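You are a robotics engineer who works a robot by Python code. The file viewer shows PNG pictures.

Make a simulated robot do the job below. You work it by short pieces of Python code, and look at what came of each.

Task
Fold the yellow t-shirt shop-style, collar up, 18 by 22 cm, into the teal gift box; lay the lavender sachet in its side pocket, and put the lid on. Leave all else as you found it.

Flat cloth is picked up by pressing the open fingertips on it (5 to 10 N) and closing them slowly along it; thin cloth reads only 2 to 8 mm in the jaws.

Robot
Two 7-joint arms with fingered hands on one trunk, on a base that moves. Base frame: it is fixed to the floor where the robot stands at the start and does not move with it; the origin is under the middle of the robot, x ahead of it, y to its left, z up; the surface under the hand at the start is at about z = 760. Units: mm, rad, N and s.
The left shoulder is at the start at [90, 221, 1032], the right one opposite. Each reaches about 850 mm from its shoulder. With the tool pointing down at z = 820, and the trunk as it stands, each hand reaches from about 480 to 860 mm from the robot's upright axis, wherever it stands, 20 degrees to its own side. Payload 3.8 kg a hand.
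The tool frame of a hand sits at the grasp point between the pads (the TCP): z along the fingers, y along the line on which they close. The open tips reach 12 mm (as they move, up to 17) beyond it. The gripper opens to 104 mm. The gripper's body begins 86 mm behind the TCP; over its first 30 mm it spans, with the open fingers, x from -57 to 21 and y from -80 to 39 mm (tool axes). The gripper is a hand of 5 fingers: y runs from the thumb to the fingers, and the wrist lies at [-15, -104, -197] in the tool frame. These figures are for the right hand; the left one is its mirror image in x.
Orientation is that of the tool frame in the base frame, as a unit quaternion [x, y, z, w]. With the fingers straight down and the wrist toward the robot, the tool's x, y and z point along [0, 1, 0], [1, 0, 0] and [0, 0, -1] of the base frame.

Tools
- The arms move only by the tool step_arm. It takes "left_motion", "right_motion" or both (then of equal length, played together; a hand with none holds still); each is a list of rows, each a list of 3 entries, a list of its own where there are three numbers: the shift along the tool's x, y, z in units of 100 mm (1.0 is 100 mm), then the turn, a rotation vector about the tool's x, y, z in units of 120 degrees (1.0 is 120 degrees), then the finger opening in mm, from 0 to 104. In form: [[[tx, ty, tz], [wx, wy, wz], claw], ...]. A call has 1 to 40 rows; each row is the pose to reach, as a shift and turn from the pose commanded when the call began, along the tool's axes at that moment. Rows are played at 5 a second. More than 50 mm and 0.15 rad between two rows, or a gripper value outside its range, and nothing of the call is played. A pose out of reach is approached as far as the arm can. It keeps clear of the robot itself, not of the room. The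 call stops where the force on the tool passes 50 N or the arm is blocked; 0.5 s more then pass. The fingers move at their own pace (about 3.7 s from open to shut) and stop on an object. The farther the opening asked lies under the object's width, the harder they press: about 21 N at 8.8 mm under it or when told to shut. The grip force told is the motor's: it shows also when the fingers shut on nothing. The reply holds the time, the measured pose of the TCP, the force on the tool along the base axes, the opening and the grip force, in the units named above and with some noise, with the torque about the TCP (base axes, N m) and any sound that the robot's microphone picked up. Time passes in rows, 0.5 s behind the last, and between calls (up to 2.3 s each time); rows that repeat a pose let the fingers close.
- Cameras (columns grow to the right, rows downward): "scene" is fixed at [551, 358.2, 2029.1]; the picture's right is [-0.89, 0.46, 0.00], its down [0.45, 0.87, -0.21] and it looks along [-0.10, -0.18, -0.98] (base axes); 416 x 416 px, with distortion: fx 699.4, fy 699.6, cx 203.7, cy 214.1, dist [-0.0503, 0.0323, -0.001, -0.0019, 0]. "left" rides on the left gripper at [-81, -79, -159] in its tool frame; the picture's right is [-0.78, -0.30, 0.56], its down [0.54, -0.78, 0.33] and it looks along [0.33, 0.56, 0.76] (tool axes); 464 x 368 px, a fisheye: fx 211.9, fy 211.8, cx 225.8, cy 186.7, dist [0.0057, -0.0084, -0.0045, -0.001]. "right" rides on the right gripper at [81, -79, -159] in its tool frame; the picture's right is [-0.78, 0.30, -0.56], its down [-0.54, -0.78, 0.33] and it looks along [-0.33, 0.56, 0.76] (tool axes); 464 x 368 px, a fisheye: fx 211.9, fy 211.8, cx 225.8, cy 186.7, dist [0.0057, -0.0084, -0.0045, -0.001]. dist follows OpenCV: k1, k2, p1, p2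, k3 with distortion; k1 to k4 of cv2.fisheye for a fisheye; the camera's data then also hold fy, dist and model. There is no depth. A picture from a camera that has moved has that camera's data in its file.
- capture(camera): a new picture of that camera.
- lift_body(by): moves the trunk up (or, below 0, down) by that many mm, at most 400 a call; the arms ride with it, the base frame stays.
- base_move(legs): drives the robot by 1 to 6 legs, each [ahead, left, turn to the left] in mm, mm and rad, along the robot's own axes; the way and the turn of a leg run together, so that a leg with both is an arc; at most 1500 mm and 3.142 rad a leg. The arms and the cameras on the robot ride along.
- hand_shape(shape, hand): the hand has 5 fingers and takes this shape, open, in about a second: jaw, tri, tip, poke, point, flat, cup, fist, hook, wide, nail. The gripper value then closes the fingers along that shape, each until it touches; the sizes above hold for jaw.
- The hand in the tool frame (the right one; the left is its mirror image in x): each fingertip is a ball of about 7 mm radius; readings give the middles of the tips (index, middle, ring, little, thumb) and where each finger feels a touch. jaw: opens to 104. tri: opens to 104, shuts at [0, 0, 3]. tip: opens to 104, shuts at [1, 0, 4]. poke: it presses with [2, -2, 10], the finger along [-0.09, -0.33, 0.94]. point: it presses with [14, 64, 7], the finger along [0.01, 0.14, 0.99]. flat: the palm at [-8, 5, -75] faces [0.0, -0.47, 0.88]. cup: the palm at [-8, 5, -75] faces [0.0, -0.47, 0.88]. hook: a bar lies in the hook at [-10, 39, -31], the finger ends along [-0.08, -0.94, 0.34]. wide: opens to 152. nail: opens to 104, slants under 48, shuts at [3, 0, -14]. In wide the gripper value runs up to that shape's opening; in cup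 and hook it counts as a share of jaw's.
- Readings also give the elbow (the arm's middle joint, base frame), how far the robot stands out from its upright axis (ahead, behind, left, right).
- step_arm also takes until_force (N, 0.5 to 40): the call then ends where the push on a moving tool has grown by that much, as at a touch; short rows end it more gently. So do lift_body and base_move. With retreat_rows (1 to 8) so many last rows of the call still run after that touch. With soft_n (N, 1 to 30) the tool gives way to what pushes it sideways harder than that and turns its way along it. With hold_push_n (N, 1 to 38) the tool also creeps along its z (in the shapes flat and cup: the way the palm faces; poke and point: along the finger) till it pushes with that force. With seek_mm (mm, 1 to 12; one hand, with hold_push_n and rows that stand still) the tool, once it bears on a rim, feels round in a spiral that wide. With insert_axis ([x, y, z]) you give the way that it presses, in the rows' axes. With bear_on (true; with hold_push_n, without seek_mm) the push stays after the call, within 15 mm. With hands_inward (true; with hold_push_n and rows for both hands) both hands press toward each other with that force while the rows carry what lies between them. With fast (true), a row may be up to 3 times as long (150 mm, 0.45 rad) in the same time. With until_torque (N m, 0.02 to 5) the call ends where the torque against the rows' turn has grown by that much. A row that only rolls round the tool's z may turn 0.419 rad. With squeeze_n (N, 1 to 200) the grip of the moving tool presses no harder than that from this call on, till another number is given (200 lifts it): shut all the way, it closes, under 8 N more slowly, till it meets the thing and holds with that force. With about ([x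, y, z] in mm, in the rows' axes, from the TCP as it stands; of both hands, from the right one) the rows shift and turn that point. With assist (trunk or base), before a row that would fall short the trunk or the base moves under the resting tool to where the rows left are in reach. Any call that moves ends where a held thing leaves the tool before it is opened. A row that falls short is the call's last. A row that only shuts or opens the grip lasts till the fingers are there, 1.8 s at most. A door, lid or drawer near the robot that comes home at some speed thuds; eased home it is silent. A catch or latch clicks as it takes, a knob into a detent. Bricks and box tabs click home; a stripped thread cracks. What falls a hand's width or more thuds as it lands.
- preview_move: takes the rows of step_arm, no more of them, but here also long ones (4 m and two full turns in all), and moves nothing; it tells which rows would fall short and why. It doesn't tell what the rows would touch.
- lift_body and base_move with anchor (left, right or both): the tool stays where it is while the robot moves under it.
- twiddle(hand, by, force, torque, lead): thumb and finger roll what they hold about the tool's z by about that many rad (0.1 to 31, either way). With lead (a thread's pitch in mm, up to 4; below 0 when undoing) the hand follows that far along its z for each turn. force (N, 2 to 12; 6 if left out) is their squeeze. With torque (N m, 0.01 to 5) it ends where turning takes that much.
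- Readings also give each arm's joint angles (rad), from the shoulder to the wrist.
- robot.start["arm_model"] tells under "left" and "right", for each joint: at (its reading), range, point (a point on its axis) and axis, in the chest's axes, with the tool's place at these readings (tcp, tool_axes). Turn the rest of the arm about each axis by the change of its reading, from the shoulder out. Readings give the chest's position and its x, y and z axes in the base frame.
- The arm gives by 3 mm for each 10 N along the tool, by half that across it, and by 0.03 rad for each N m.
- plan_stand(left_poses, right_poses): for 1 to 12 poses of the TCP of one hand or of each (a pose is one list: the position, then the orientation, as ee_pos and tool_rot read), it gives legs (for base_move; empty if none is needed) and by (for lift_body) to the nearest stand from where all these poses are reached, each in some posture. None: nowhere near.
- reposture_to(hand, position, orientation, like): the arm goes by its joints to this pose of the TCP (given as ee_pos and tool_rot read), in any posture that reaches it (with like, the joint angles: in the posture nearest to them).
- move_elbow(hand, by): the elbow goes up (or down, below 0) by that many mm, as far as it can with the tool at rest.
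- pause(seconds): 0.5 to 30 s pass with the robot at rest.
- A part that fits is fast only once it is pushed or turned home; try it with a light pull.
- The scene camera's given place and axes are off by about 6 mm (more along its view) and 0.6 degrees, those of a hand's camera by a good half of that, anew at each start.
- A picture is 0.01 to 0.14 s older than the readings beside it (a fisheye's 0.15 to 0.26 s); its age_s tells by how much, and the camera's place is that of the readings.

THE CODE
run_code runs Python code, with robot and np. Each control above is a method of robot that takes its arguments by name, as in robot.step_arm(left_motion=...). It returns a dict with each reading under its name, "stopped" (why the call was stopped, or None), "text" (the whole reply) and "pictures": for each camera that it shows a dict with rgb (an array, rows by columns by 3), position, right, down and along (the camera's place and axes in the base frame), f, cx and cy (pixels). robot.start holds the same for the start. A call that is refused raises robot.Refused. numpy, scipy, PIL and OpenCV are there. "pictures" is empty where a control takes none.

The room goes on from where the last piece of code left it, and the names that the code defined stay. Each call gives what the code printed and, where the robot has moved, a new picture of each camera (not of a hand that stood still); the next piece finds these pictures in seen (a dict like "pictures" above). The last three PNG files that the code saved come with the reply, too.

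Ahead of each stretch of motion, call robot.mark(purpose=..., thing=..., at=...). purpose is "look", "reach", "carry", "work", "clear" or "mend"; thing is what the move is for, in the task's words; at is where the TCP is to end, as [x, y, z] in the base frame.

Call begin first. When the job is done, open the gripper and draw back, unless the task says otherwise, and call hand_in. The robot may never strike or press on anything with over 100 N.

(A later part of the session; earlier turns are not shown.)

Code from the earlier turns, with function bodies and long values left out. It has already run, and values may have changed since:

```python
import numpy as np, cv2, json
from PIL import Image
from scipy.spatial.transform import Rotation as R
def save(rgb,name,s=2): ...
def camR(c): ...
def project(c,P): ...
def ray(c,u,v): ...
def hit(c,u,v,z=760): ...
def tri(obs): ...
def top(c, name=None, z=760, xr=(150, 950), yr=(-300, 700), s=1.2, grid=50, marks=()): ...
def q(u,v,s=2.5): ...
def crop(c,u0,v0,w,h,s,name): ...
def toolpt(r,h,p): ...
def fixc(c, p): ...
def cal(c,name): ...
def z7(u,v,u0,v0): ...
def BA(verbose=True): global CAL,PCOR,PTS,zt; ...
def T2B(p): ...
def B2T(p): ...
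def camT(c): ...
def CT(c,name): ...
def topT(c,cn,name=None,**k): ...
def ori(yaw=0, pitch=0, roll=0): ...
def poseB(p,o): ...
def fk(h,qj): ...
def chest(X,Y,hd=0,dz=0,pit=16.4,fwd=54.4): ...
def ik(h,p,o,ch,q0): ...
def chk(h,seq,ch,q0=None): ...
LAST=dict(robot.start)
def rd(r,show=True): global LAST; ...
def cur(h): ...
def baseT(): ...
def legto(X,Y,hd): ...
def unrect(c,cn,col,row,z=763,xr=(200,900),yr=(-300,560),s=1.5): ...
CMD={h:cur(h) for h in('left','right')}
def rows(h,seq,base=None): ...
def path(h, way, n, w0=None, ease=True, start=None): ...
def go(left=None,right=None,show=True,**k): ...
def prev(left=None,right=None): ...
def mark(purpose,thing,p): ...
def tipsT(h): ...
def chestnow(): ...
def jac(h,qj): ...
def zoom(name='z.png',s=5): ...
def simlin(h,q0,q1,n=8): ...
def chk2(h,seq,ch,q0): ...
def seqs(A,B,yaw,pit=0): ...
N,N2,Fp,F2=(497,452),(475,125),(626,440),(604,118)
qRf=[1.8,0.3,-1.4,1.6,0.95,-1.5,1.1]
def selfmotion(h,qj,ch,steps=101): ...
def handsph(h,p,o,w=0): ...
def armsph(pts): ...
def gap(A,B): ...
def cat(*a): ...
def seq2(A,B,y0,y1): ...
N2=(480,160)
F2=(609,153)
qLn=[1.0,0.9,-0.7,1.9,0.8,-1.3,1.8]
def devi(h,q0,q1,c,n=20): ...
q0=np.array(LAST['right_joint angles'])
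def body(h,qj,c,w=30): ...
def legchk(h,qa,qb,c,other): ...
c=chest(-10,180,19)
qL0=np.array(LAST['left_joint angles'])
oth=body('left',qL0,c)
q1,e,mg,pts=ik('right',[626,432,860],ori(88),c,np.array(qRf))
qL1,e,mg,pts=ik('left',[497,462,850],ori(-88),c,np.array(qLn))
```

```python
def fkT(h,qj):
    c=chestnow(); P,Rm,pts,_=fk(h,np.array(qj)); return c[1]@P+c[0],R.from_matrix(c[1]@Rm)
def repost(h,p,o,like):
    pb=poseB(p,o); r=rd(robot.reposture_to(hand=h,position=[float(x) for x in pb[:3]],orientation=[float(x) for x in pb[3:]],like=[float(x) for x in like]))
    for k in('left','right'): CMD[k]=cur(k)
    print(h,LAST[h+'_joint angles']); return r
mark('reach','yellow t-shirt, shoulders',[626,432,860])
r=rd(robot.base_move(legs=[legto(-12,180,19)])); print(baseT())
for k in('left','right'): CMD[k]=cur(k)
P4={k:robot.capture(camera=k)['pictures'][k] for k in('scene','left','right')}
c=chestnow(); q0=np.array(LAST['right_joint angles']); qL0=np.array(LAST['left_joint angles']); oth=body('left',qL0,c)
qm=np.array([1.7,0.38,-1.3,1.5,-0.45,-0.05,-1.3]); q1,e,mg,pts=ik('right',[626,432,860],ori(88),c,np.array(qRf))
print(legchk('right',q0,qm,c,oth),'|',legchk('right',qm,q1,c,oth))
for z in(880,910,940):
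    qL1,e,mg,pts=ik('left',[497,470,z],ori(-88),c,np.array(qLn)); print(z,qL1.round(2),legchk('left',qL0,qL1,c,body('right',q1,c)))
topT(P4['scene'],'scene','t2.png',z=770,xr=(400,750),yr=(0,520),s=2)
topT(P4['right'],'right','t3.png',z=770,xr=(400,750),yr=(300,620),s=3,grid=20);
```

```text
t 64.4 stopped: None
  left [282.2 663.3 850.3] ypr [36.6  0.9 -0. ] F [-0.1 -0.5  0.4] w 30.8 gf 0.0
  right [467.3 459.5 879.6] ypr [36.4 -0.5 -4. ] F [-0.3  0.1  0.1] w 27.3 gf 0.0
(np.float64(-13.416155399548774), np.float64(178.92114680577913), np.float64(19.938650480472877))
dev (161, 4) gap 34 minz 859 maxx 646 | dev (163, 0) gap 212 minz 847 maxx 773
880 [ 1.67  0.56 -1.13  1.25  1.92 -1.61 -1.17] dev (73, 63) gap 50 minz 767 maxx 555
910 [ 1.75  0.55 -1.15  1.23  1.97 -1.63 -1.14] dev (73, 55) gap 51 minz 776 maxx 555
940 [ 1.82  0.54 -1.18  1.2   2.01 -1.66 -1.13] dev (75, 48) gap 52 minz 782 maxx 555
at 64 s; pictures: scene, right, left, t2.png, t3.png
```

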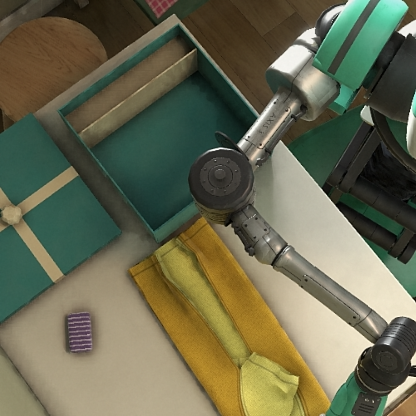

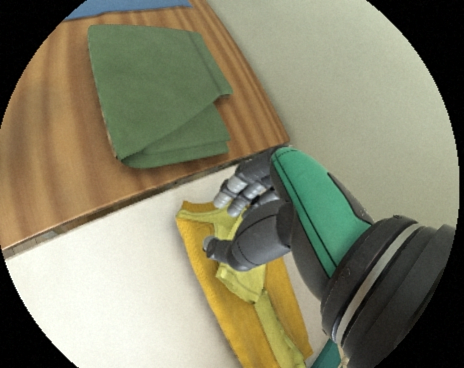

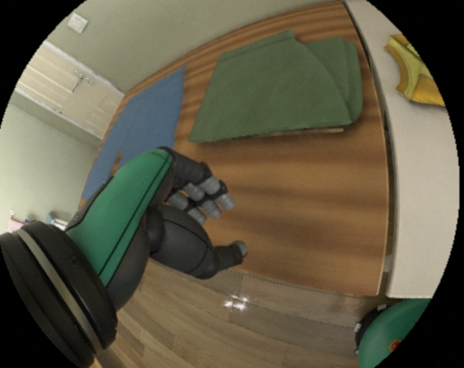

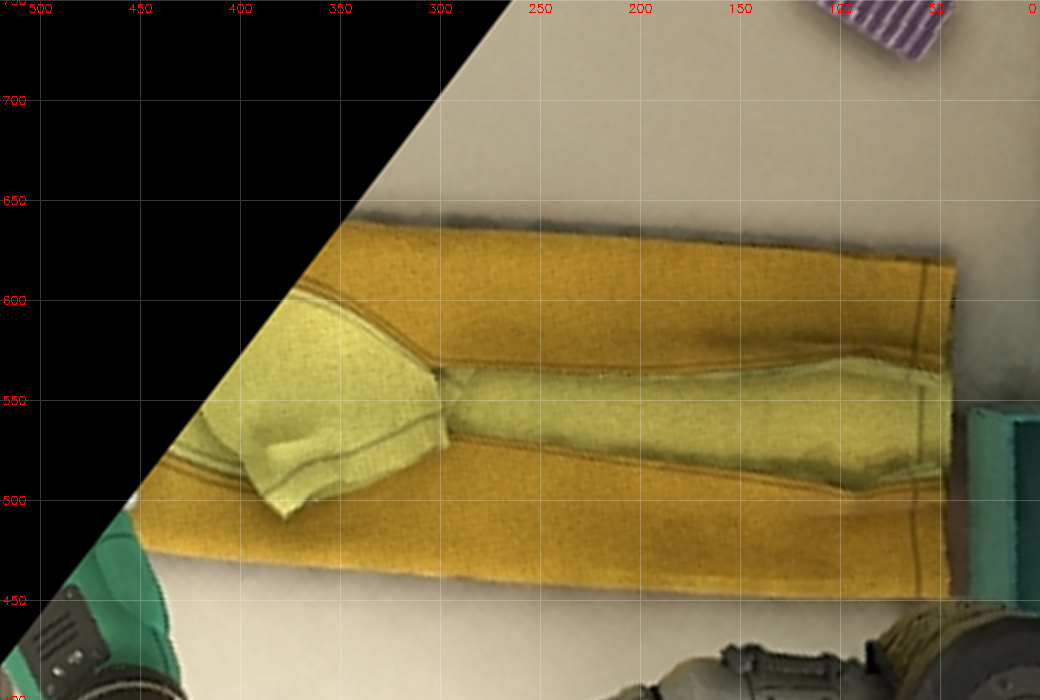

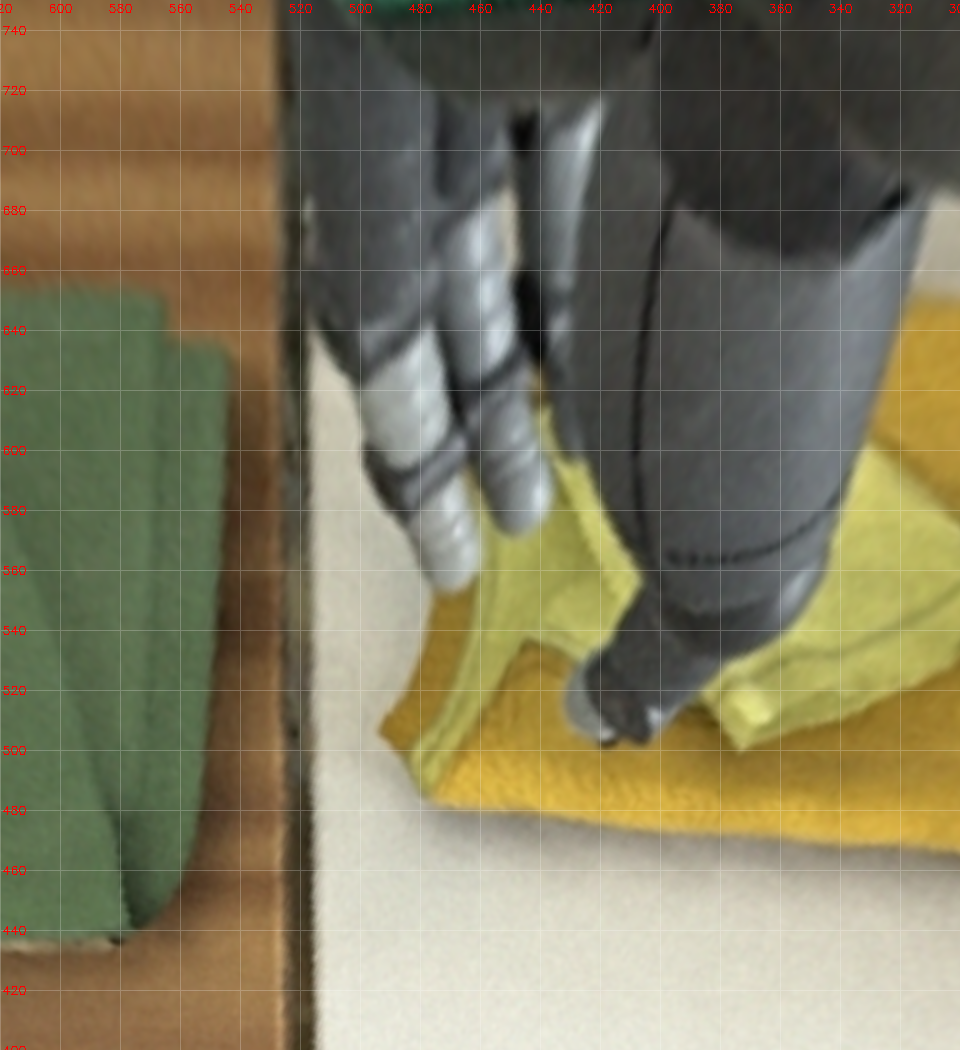

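```python
pm,om=fkT('right',qm); print(pm.round())
r=repost('right',pm,om,qm)
if r['stopped'] is None:
    c=chestnow(); q0=np.array(LAST['right_joint angles']); print(legchk('right',q0,q1,c,body('left',np.array(LAST['left_joint angles']),c)))
    r=repost('right',[626,432,860],ori(88),q1)
```

```text
[ 564.  541. 1137.]
t 67.9 stopped: None
  left [282.5 663.5 850.2] ypr [36.6  0.9 -0. ] F [-0.  -0.2  0.2] w 30.8 gf 0.2
  right [ 563.4  541.  1137.5] ypr [ 79.2 -40.6 179.7] F [ 0.2 -0.1  0.2] w 27.3 gf 0.0
right [1.7, 0.38, -1.302, 1.503, -0.553, -0.052, -1.197]
dev (168, 0) gap 211 minz 847 maxx 776
t 71.1 stopped: None
  left [282.4 663.4 850.4] ypr [36.6  0.9 -0. ] F [0.2 0.1 0.2] w 30.8 gf 0.0
  right [625.7 431.4 860.2] ypr [87.9 -0.1 -0.1] F [ 0.2  0.1 -0.2] w 27.3 gf 0.1
right [1.669, 0.176, -1.047, 0.885, 1.457, -1.271, -0.593]
at 71 s; pictures: scene, right
```

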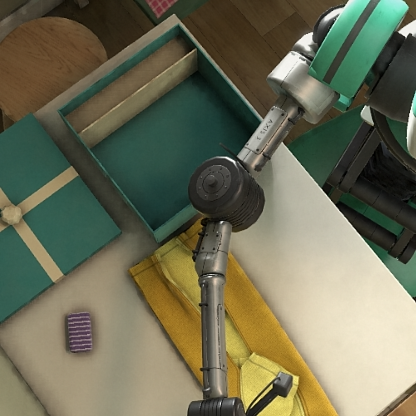

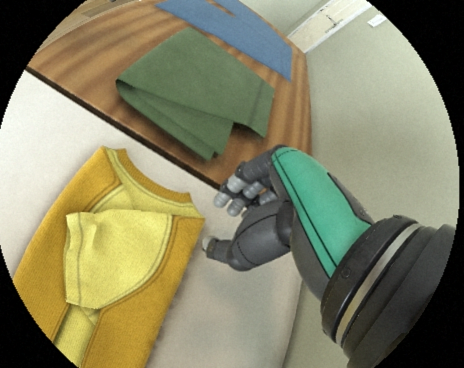

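```python
P5=dict(seen)
topT(P5['right'],'right','t3.png',z=770,xr=(440,680),yr=(270,540),s=4,grid=20)
c=chestnow(); qL0=np.array(LAST['left_joint angles']); oth=body('right',np.array(LAST['right_joint angles']),c)
for tp,yw in [([497,470,940],-88),([470,510,930],-60),([440,540,930],-45),([420,560,920],-30),([400,580,910],-20)]:
    qL1,e,mg,pts=ik('left',tp,ori(yw),c,np.array([1.0,0.8,-0.5,1.7,1.2,-1.5,0.])); print(tp,yw,qL1.round(2),legchk('left',qL0,qL1,c,oth))
lp=path('left',[([380,590,890],ori(-20),30),([497,470,850],ori(-88),30)],24)
prev(lp);
```

```text
[497, 470, 940] -88 [ 1.83  0.55 -1.2   1.2   2.03 -1.65 -1.13] dev (75, 48) gap 51 minz 782 maxx 555
[470, 510, 930] -60 [ 1.6   0.79 -0.94  1.56  1.78 -1.5  -0.65] dev (46, 22) gap 84 minz 812 maxx 534
[440, 540, 930] -45 [ 1.48  0.95 -0.81  1.75  1.68 -1.45 -0.4 ] dev (32, 10) gap 131 minz 826 maxx 503
[420, 560, 920] -30 [ 1.33  1.06 -0.69  1.91  1.56 -1.4  -0.14] dev (23, 4) gap 159 minz 833 maxx 479
[400, 580, 910] -20 [ 1.19  1.16 -0.58  2.01  1.49 -1.36  0.01] dev (17, 1) gap 186 minz 837 maxx 454
every row is in reach
left fingertips at the last pose, as now bent (base frame): [[401.0, 531.0, 845.0], [417.0, 535.0, 845.0], [433.0, 537.0, 849.0], [448.0, 539.0, 862.0], [397.0, 576.0, 847.0]]
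at 71 s; pictures: scene, t3.png
```

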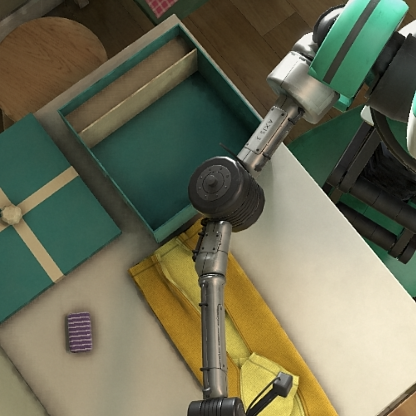

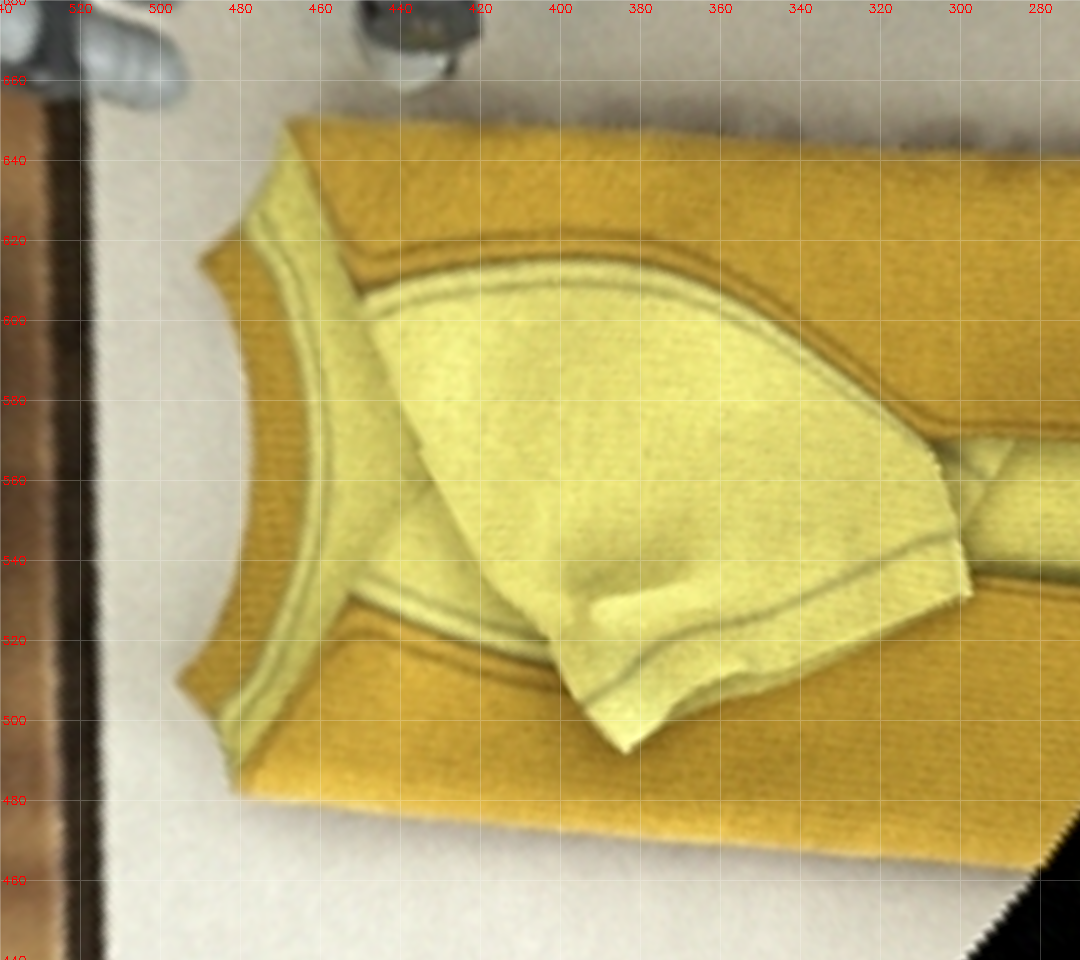

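```python
qL1,e,mg,pts=ik('left',[465,515,925],ori(-57),c,np.array([1.0,0.8,-0.5,1.7,1.2,-1.5,0.])); print(legchk('left',qL0,qL1,c,oth))
mark('reach','yellow t-shirt, shoulders',[497,460,795])
r=repost('left',[465,515,925],ori(-57),qL1)
oL=ori(-93,5,0); oR=ori(87,-1.5,0)
lp=path('left',[([492,470,850],ori(-88,3,0),28),([495,460,795],oL,28)],12)
rp=path('right',[([626,452,797],oR,28)],12)
pv=prev(lp,rp)
if 'every row is in reach' in pv['text'] and r['stopped'] is None:
    r=go(lp,rp)
    pc={k:robot.capture(camera=k)['pictures'][k] for k in('left','right')}
    a=topT(pc['left'],'left',z=765,xr=(450,670),yr=(380,540),s=4,grid=20,marks=np.vstack([tipsT('left'),tipsT('right')]))
    b=topT(pc['right'],'right',z=770,xr=(450,670),yr=(380,540),s=4,grid=20,marks=np.vstack([tipsT('left'),tipsT('right')]))
    Image.fromarray(np.hstack([a,b])).save('a.png')
    print(tipsT('left').round(1),tipsT('right').round(1))
    for h in('left','right'): print(LAST[h+'_joint angles'],B2T(LAST[h+'_elbow']).round())
```

```text
dev (42, 20) gap 91 minz 814 maxx 529
t 75.0 stopped: None
  left [465.1 514.5 924.9] ypr [-57.   -0.2  -0.2] F [-0.1  0.   0. ] w 30.8 gf 0.0
  right [626.4 432.2 859.5] ypr [87.9 -0.1 -0.2] F [ 0.2  0.1 -0.2] w 27.3 gf 0.1
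left [1.59, 0.826, -0.946, 1.604, 1.77, -1.473, -0.597]
every row is in reach
left fingertips at the last pose, as now bent (base frame): [[399.0, 521.0, 793.0], [416.0, 523.0, 793.0], [432.0, 524.0, 797.0], [447.0, 527.0, 811.0], [399.0, 566.0, 790.0]]
right fingertips at the last pose, as now bent (base frame): [[523.0, 579.0, 793.0], [540.0, 582.0, 793.0], [556.0, 585.0, 797.0], [571.0, 589.0, 809.0], [534.0, 537.0, 795.0]]
t 77.8 stopped: None
  left [496.1 460.1 795.3] ypr [-92.9   5.1   0. ] F [ 0.2 -0.   0.4] w 28.7 gf 0.0
  right [625.  452.1 797.7] ypr [87.4 -1.3  0.1] F [ 0.   0.2 -0.1] w 27.3 gf 0.1
  > left joints allow a turn about the tool's z of: [1.571, -4.189]
  > right joints allow a turn about the tool's z of: [1.92, -0.175]
[[488.6 439.1 794.1]
 [506.1 438.1 793. ]
 [521.4 437.  797.6]
 [537.2 434.7 809.3]
 [497.  480.1 790.9]] [[619.5 473.2 793.4]
 [637.2 472.7 792.7]
 [654.5 473.5 797.5]
 [669.2 474.7 808.6]
 [623.6 430.1 795. ]]
[1.457, 0.504, -1.028, 1.189, 1.84, -1.593, -1.349] [192. 619. 942.]
[1.606, 0.079, -1.068, 0.744, 1.414, -1.183, -0.658] [417. 107. 973.]
at 78 s; pictures: scene, right, left, a.png
```

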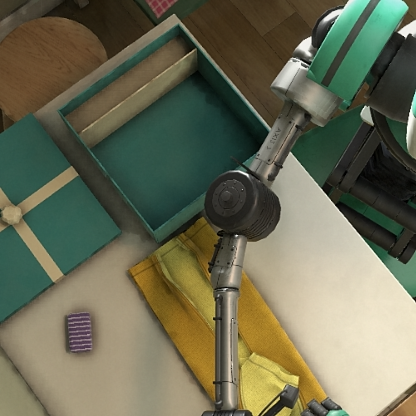

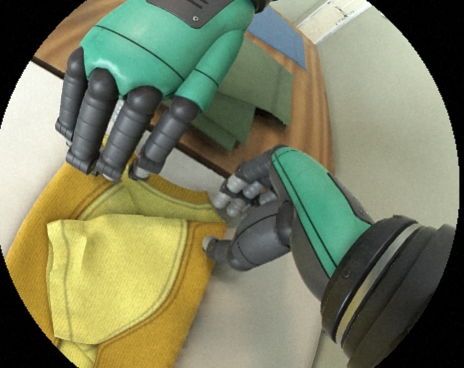

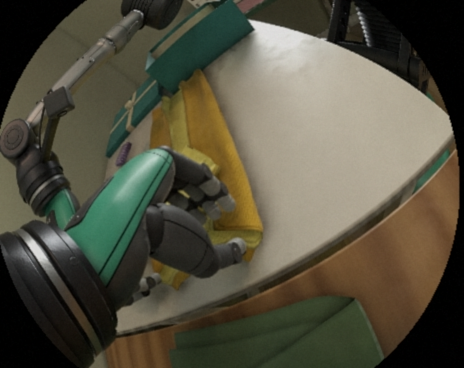

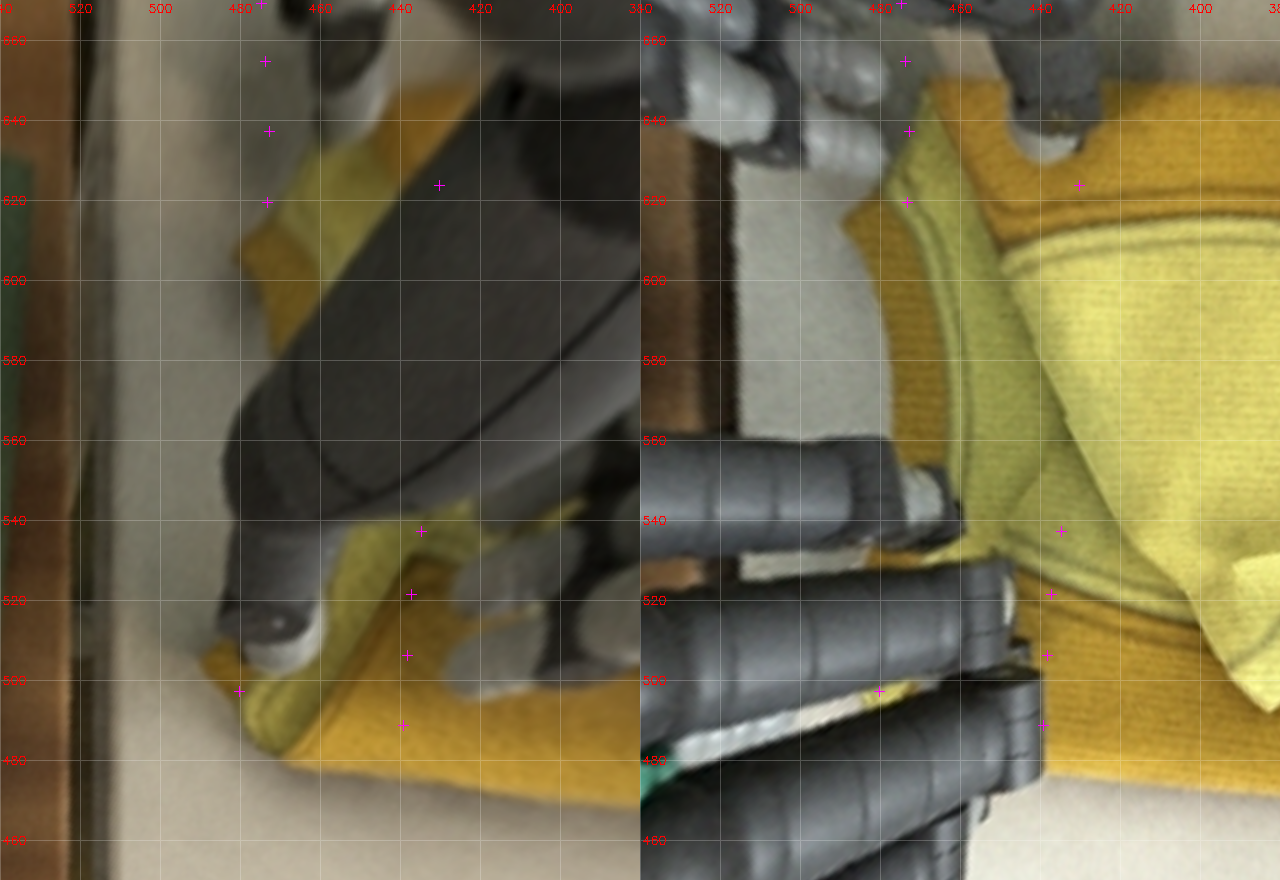

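```python
mark('reach','yellow t-shirt, shoulders',[499,457,775])
r=go(path('left',[([499,457,783],oL,28)],3),path('right',[([624,449,785],oR,28)],3),show=False)
r=go([(*CMD['left'],28)]*7,[(*CMD['right'],28)]*7,hold_push_n=8)
def cop(h):
    p,o=cur(h); Fv=B2T(LAST[h+'_force']); Tq=B2T(LAST[h+'_torque'])
    d=np.array([-Tq[1],Tq[0],0])/Fv[2]*1000; print(h,'centre of pressure in tool x,y',o.inv().apply(d).round(0)[:2],'Fz',Fv[2].round(1))
cop('left');cop('right'); zoom()
```

```text
> left joints allow a turn about the tool's z of: [1.571, -4.189]
  > right joints allow a turn about the tool's z of: [1.92, -0.175]
t 80.6 stopped: None
  left [499.5 455.8 774.5] ypr [-92.8   4.7   0.3] F [-0.3  1.7  8.8] w 27.3 gf 0.1
  right [622.8 448.6 779.3] ypr [87.3 -1.2 -0. ] F [ 1.5 -0.5  8.9] w 29.0 gf 0.0
  > left joints allow a turn about the tool's z of: [1.571, -4.189]
  > right joints allow a turn about the tool's z of: [1.92, -0.175]
left centre of pressure in tool x,y [  1. -26.] Fz 8.8
right centre of pressure in tool x,y [ -0. -14.] Fz 8.9
at 81 s; pictures: scene, right, left, z.png
```

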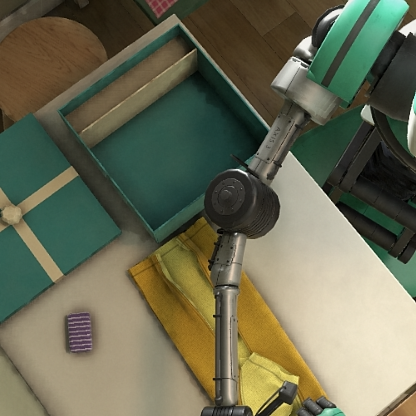

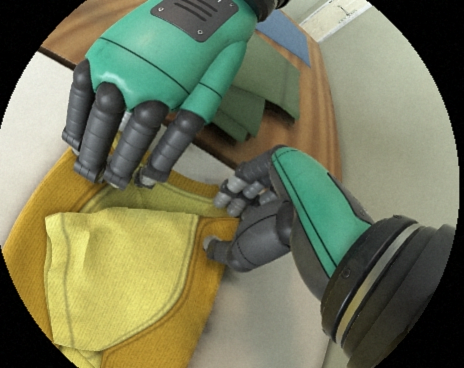

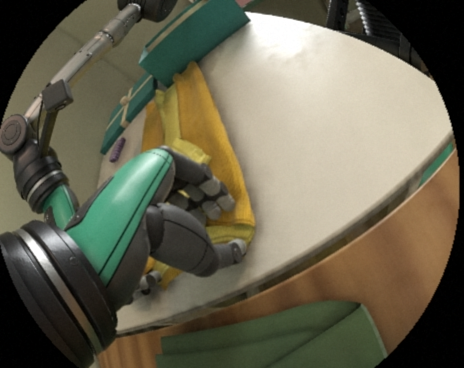

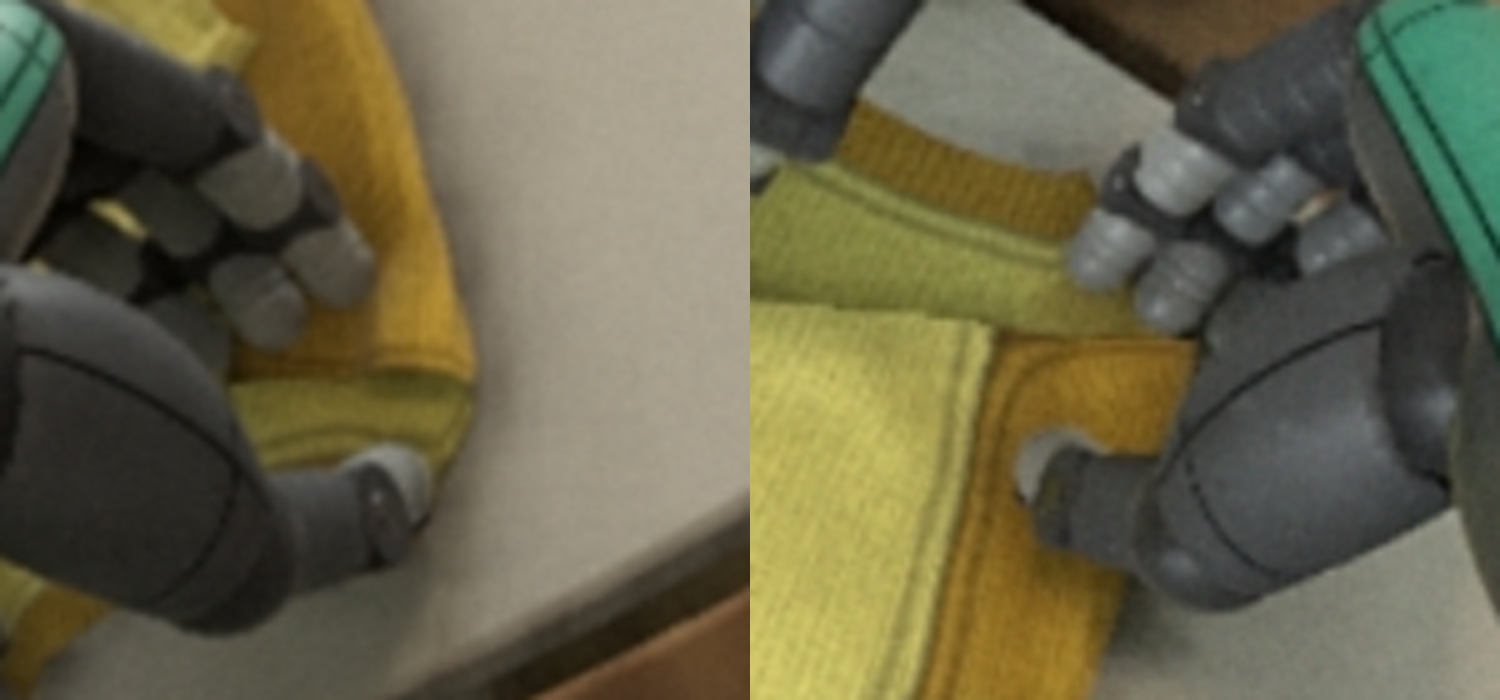

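```python
def tilt(o,deg): return o*R.from_rotvec([-np.radians(deg),0,0])
t=tilt(ori(),5); print((t*ori().inv()).as_euler('ZYX',degrees=True).round(1))  # expect pitch +5 -> Y angle -5
```

```text
[ 0. -5.  0.]
at 81 s; pictures: none, as the robot has not moved
```

```python
pl,ol=CMD['left']; pr,orr=CMD['right']
mark('work','yellow t-shirt, pinch the shoulders',pl)
r=go([(pl,tilt(ol,-a),28) for a in(1.2,2.4,2.4)],[(pr,tilt(orr,-a),28) for a in(.3,.6,.6)],hold_push_n=8)
def copy_(h):
    p,o=cur(h); Fv=B2T(LAST[h+'_force']); Tq=B2T(LAST[h+'_torque'])
    return o.inv().apply(np.array([-Tq[1],Tq[0],0])/Fv[2]*1000)[1]
cop('left');cop('right')
if abs(copy_('left'))<17 and abs(copy_('right'))<17:
    pl,ol=CMD['left']; pr,orr=CMD['right']; ws=[24,20,16,12,8,0,0,0]
    r=go([(pl,ol,w) for w in ws],[(pr,orr,w) for w in ws],hold_push_n=8)
    for h in('left','right'): print(r[h+'_fingertips'])
    zoom()
```

```text
t 81.9 stopped: None
  left [500.  455.4 773.6] ypr [-93.2   2.9   0.4] F [-0.3  0.5  5.4] w 30.4 gf 3.5
  right [623.  448.7 779.6] ypr [87.2 -1.8  0.1] F [ 1.3 -0.   6.7] w 28.0 gf 0.1
  > left joints allow a turn about the tool's z of: [1.571, -4.014]
  > right joints allow a turn about the tool's z of: [1.745, -0.175]
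left centre of pressure in tool x,y [-8.  6.] Fz 5.4
right centre of pressure in tool x,y [ -2. -20.] Fz 6.7
at 82 s; pictures: scene
```

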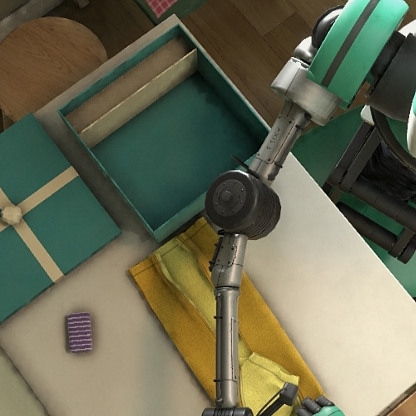

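```python
pl,ol=CMD['left']; pr,orr=CMD['right']; ws=[28,28,24,20,16,12,8,0,0,0]
r=go([(pl,ol,w) for w in ws],[(pr,tilt(orr,-1.3),w) for w in ws],hold_push_n=9)
for h in('left','right'): print(r[h+'_fingertips'])
zoom()
```

```text
t 85.1 stopped: None
  left [499.4 453.9 772.7] ypr [-93.2   3.3   0.6] F [ 1.4 -1.3  9.7] w 8.0 gf 21.2
  right [622.4 449.3 778.5] ypr [87.2 -2.6 -0. ] F [-0.2 -0.2 10.2] w 7.0 gf 20.7
  > left joints allow a turn about the tool's z of: [1.571, -3.84]
  > right joints allow a turn about the tool's z of: [1.745, -0.175]
[[-5.7, 9.5, 2.7], [10.7, 8.5, 1.4], [26.4, 6.0, 0.2], [43.0, 7.8, -12.9], [-1.9, -3.2, -1.1]]
[[6.4, 10.3, 4.8], [-10.3, 8.9, 3.1], [-28.2, 6.0, 0.0], [-42.0, 8.8, -12.5], [1.3, -5.2, 0.0]]
at 85 s; pictures: scene, right, left, z.png
```

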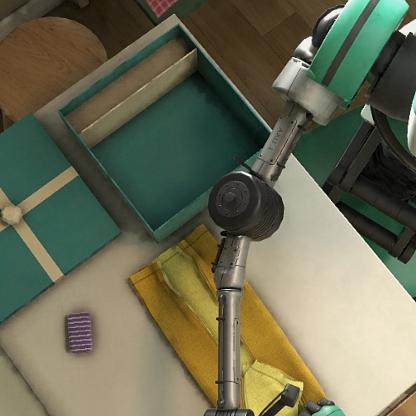

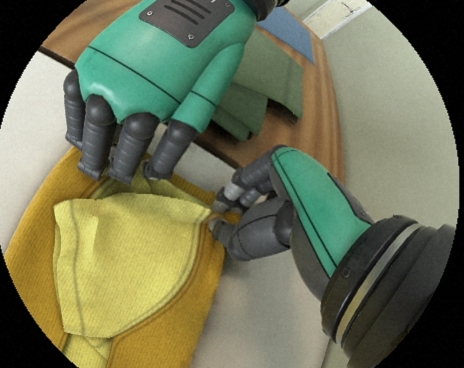

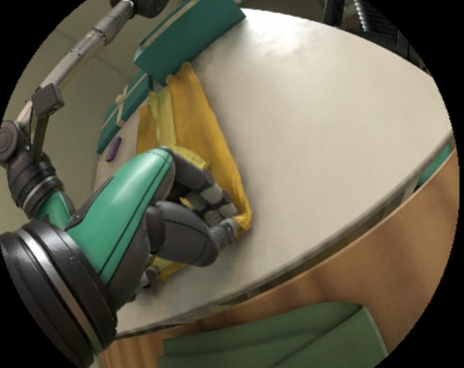

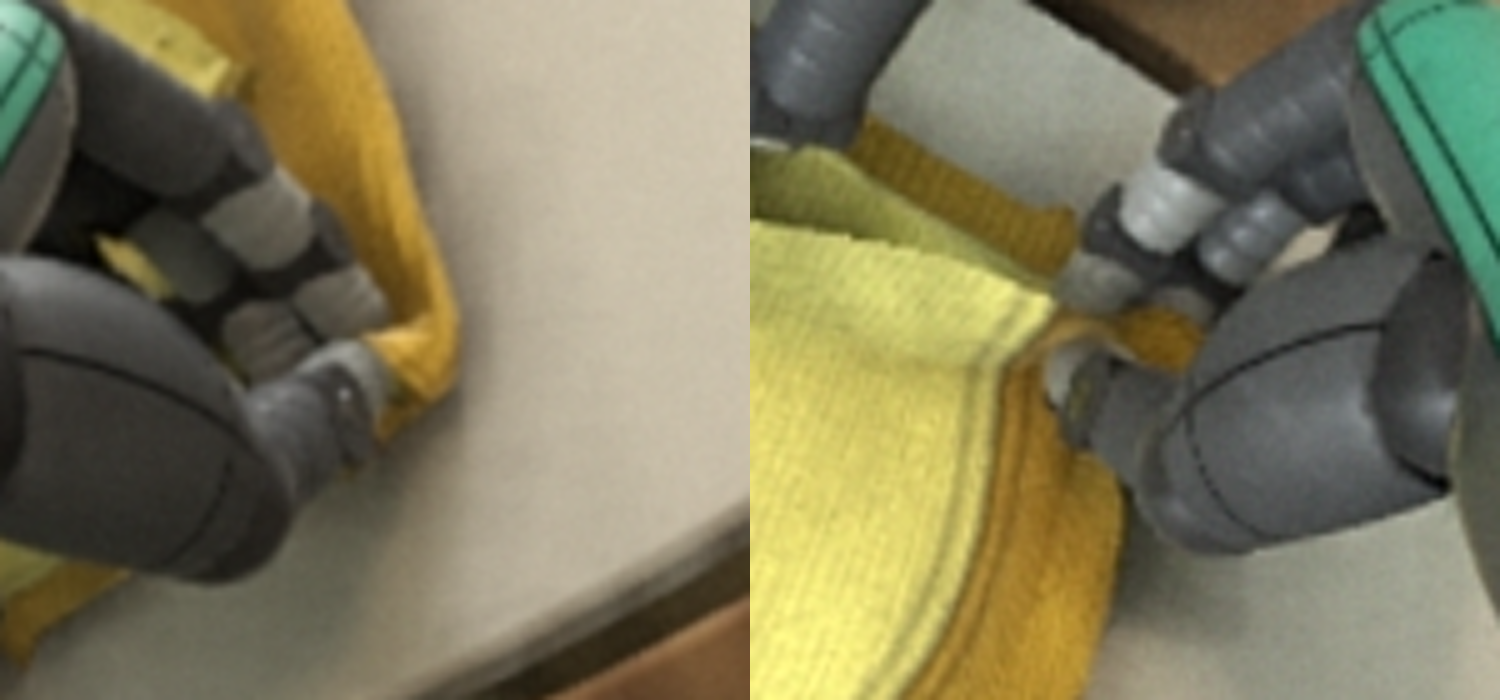

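```python
pl,ol=CMD['left']; pr,orr=CMD['right']
lp=path('left',[(pl+[0,0,25],ol,0),(pl+[-1,-4,135],ori(-92,0,0),0)],14,w0=0)
rp=path('right',[(pr+[0,0,25],orr,0),(pr+[-1,-4,135],ori(88,0,0),0)],14,w0=0)
pv=prev(lp,rp)
if 'every row is in reach' in pv['text']:
    mark('work','yellow t-shirt, fold the collar end over',pl+[-1,-4,135])
    r=go(lp,rp)
    pc={k:robot.capture(camera=k)['pictures'][k] for k in('scene','left','right')}
    topT(pc['scene'],'scene','t2.png',z=770,xr=(400,750),yr=(0,520),s=2)
    save(pc['left']['rgb'],'a.png',2); save(pc['right']['rgb'],'b.png',2)
```

```text
every row is in reach
left fingertips at the last pose, as now bent (base frame): [[404.0, 524.0, 899.0], [420.0, 528.0, 900.0], [436.0, 533.0, 902.0], [452.0, 533.0, 914.0], [406.0, 537.0, 903.0]]
right fingertips at the last pose, as now bent (base frame): [[523.0, 562.0, 903.0], [540.0, 564.0, 904.0], [557.0, 563.0, 907.0], [571.0, 567.0, 919.0], [530.0, 548.0, 907.0]]
t 88.4 stopped: None
  left [499.5 450.5 902.3] ypr [-92.1  -0.5  -0.4] F [ 0.   0.  -0.1] w 0.0 gf 20.3
  right [622.7 445.3 907. ] ypr [87.7 -0.4  0.1] F [ 0.   0.1 -0.1] w 4.5 gf 21.3
  > left joints allow a turn about the tool's z of: [0.698, -3.84]
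  > right joints allow a turn about the tool's z of: [1.745, -0.175]
at 89 s; pictures: scene, right, left, t2.png, a.png, b.png
```

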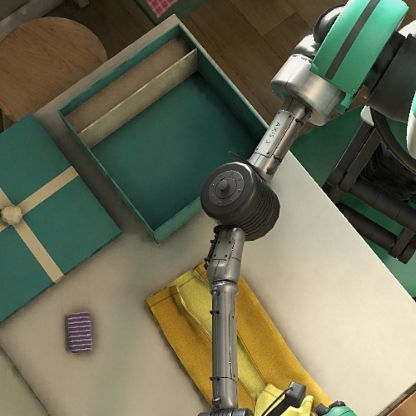

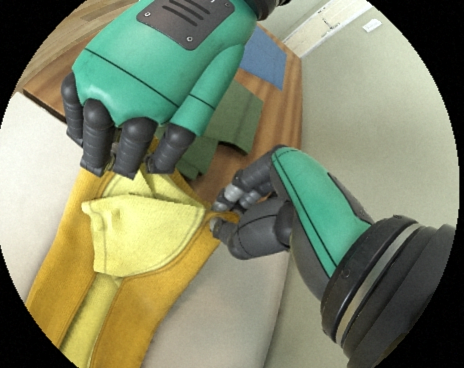

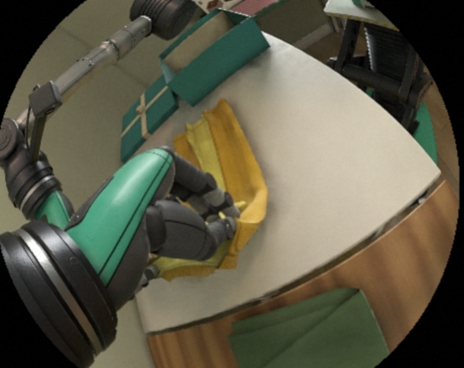

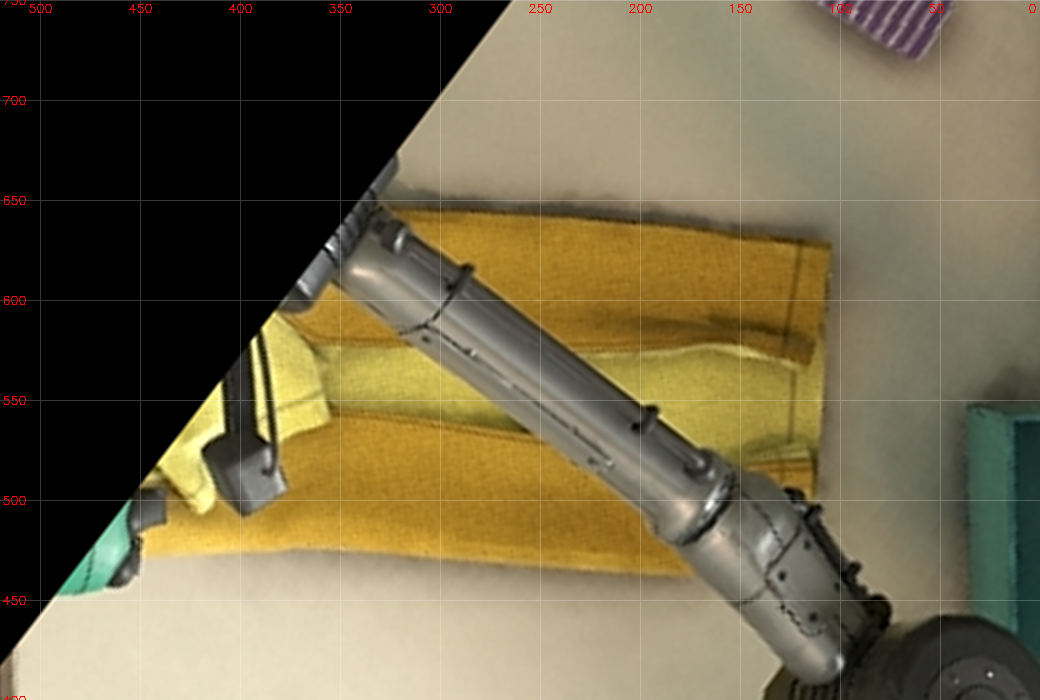

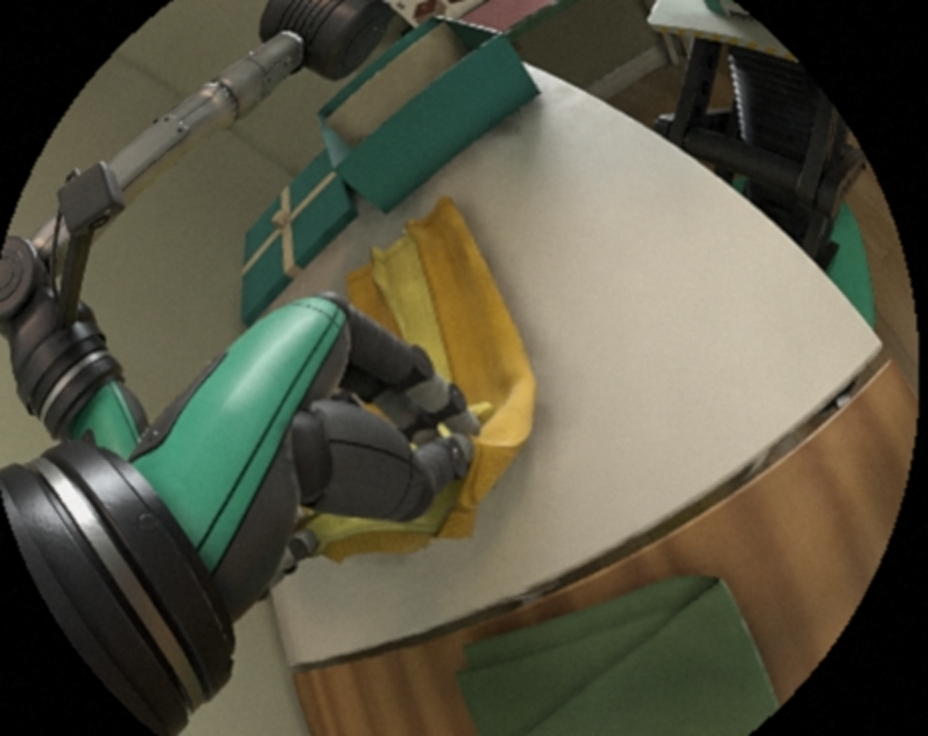

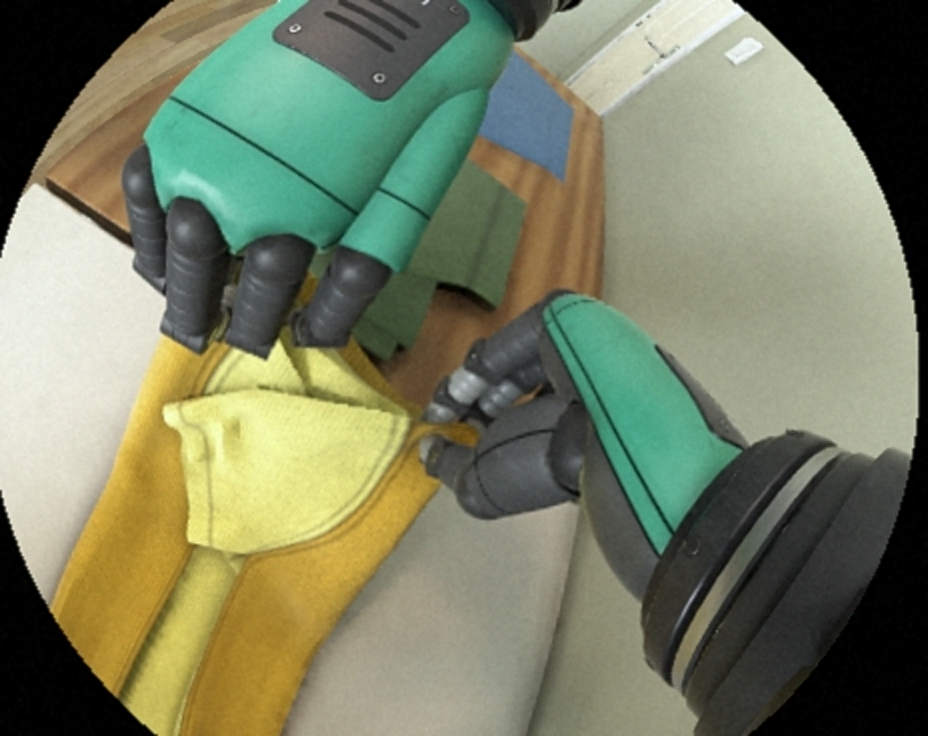

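```python
pl,ol=CMD['left']; pr,orr=CMD['right']
oL=ori(-93,0,0); oR=ori(87,0,0)
arc=[(395,932),(320,945),(245,922),(190,870)]
def xs(y): return 561-(448-y)*0.055
lp=path('left',[([xs(y)-62-k,y+3,z-2],oL,0) for k,(y,z) in zip((1,2,3,3),arc)],22,w0=0)
rp=path('right',[([xs(y)+62+k,y-3,z+3],oR,0) for k,(y,z) in zip((1,2,3,3),arc)],22,w0=0)
pv=prev(lp,rp)
if 'every row is in reach' in pv['text']:
    mark('work','yellow t-shirt, fold the collar end over',[480,152,805])
    r=go(lp,rp)
    pc={k:robot.capture(camera=k)['pictures'][k] for k in('scene','left','right')}
    topT(pc['scene'],'scene','t2.png',z=775,xr=(400,750),yr=(0,520),s=2)
    save(pc['left']['rgb'],'a.png',2); save(pc['right']['rgb'],'b.png',2)
```

```text
every row is in reach
left fingertips at the last pose, as now bent (base frame): [[433.0, 269.0, 862.0], [451.0, 276.0, 864.0], [466.0, 281.0, 867.0], [482.0, 281.0, 880.0], [438.0, 278.0, 867.0]]
right fingertips at the last pose, as now bent (base frame): [[561.0, 307.0, 870.0], [578.0, 306.0, 871.0], [595.0, 305.0, 874.0], [609.0, 309.0, 886.0], [568.0, 293.0, 873.0]]
t 93.6 stopped: None
  left [483.1 192.7 866.6] ypr [-92.6   0.2   0.2] F [ 0.3 -0.2  0.7] w 0.0 gf 20.7
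  right [612.3 188.2 873.6] ypr [87.2 -0.3  0.1] F [-0.3  0.2 -0.3] w 4.5 gf 21.2
  > left joints allow a turn about the tool's z of: [0.873, -2.967]
  > right joints allow a turn about the tool's z of: [1.745, -2.094]
at 94 s; pictures: scene, right, left, t2.png, a.png, b.png
```

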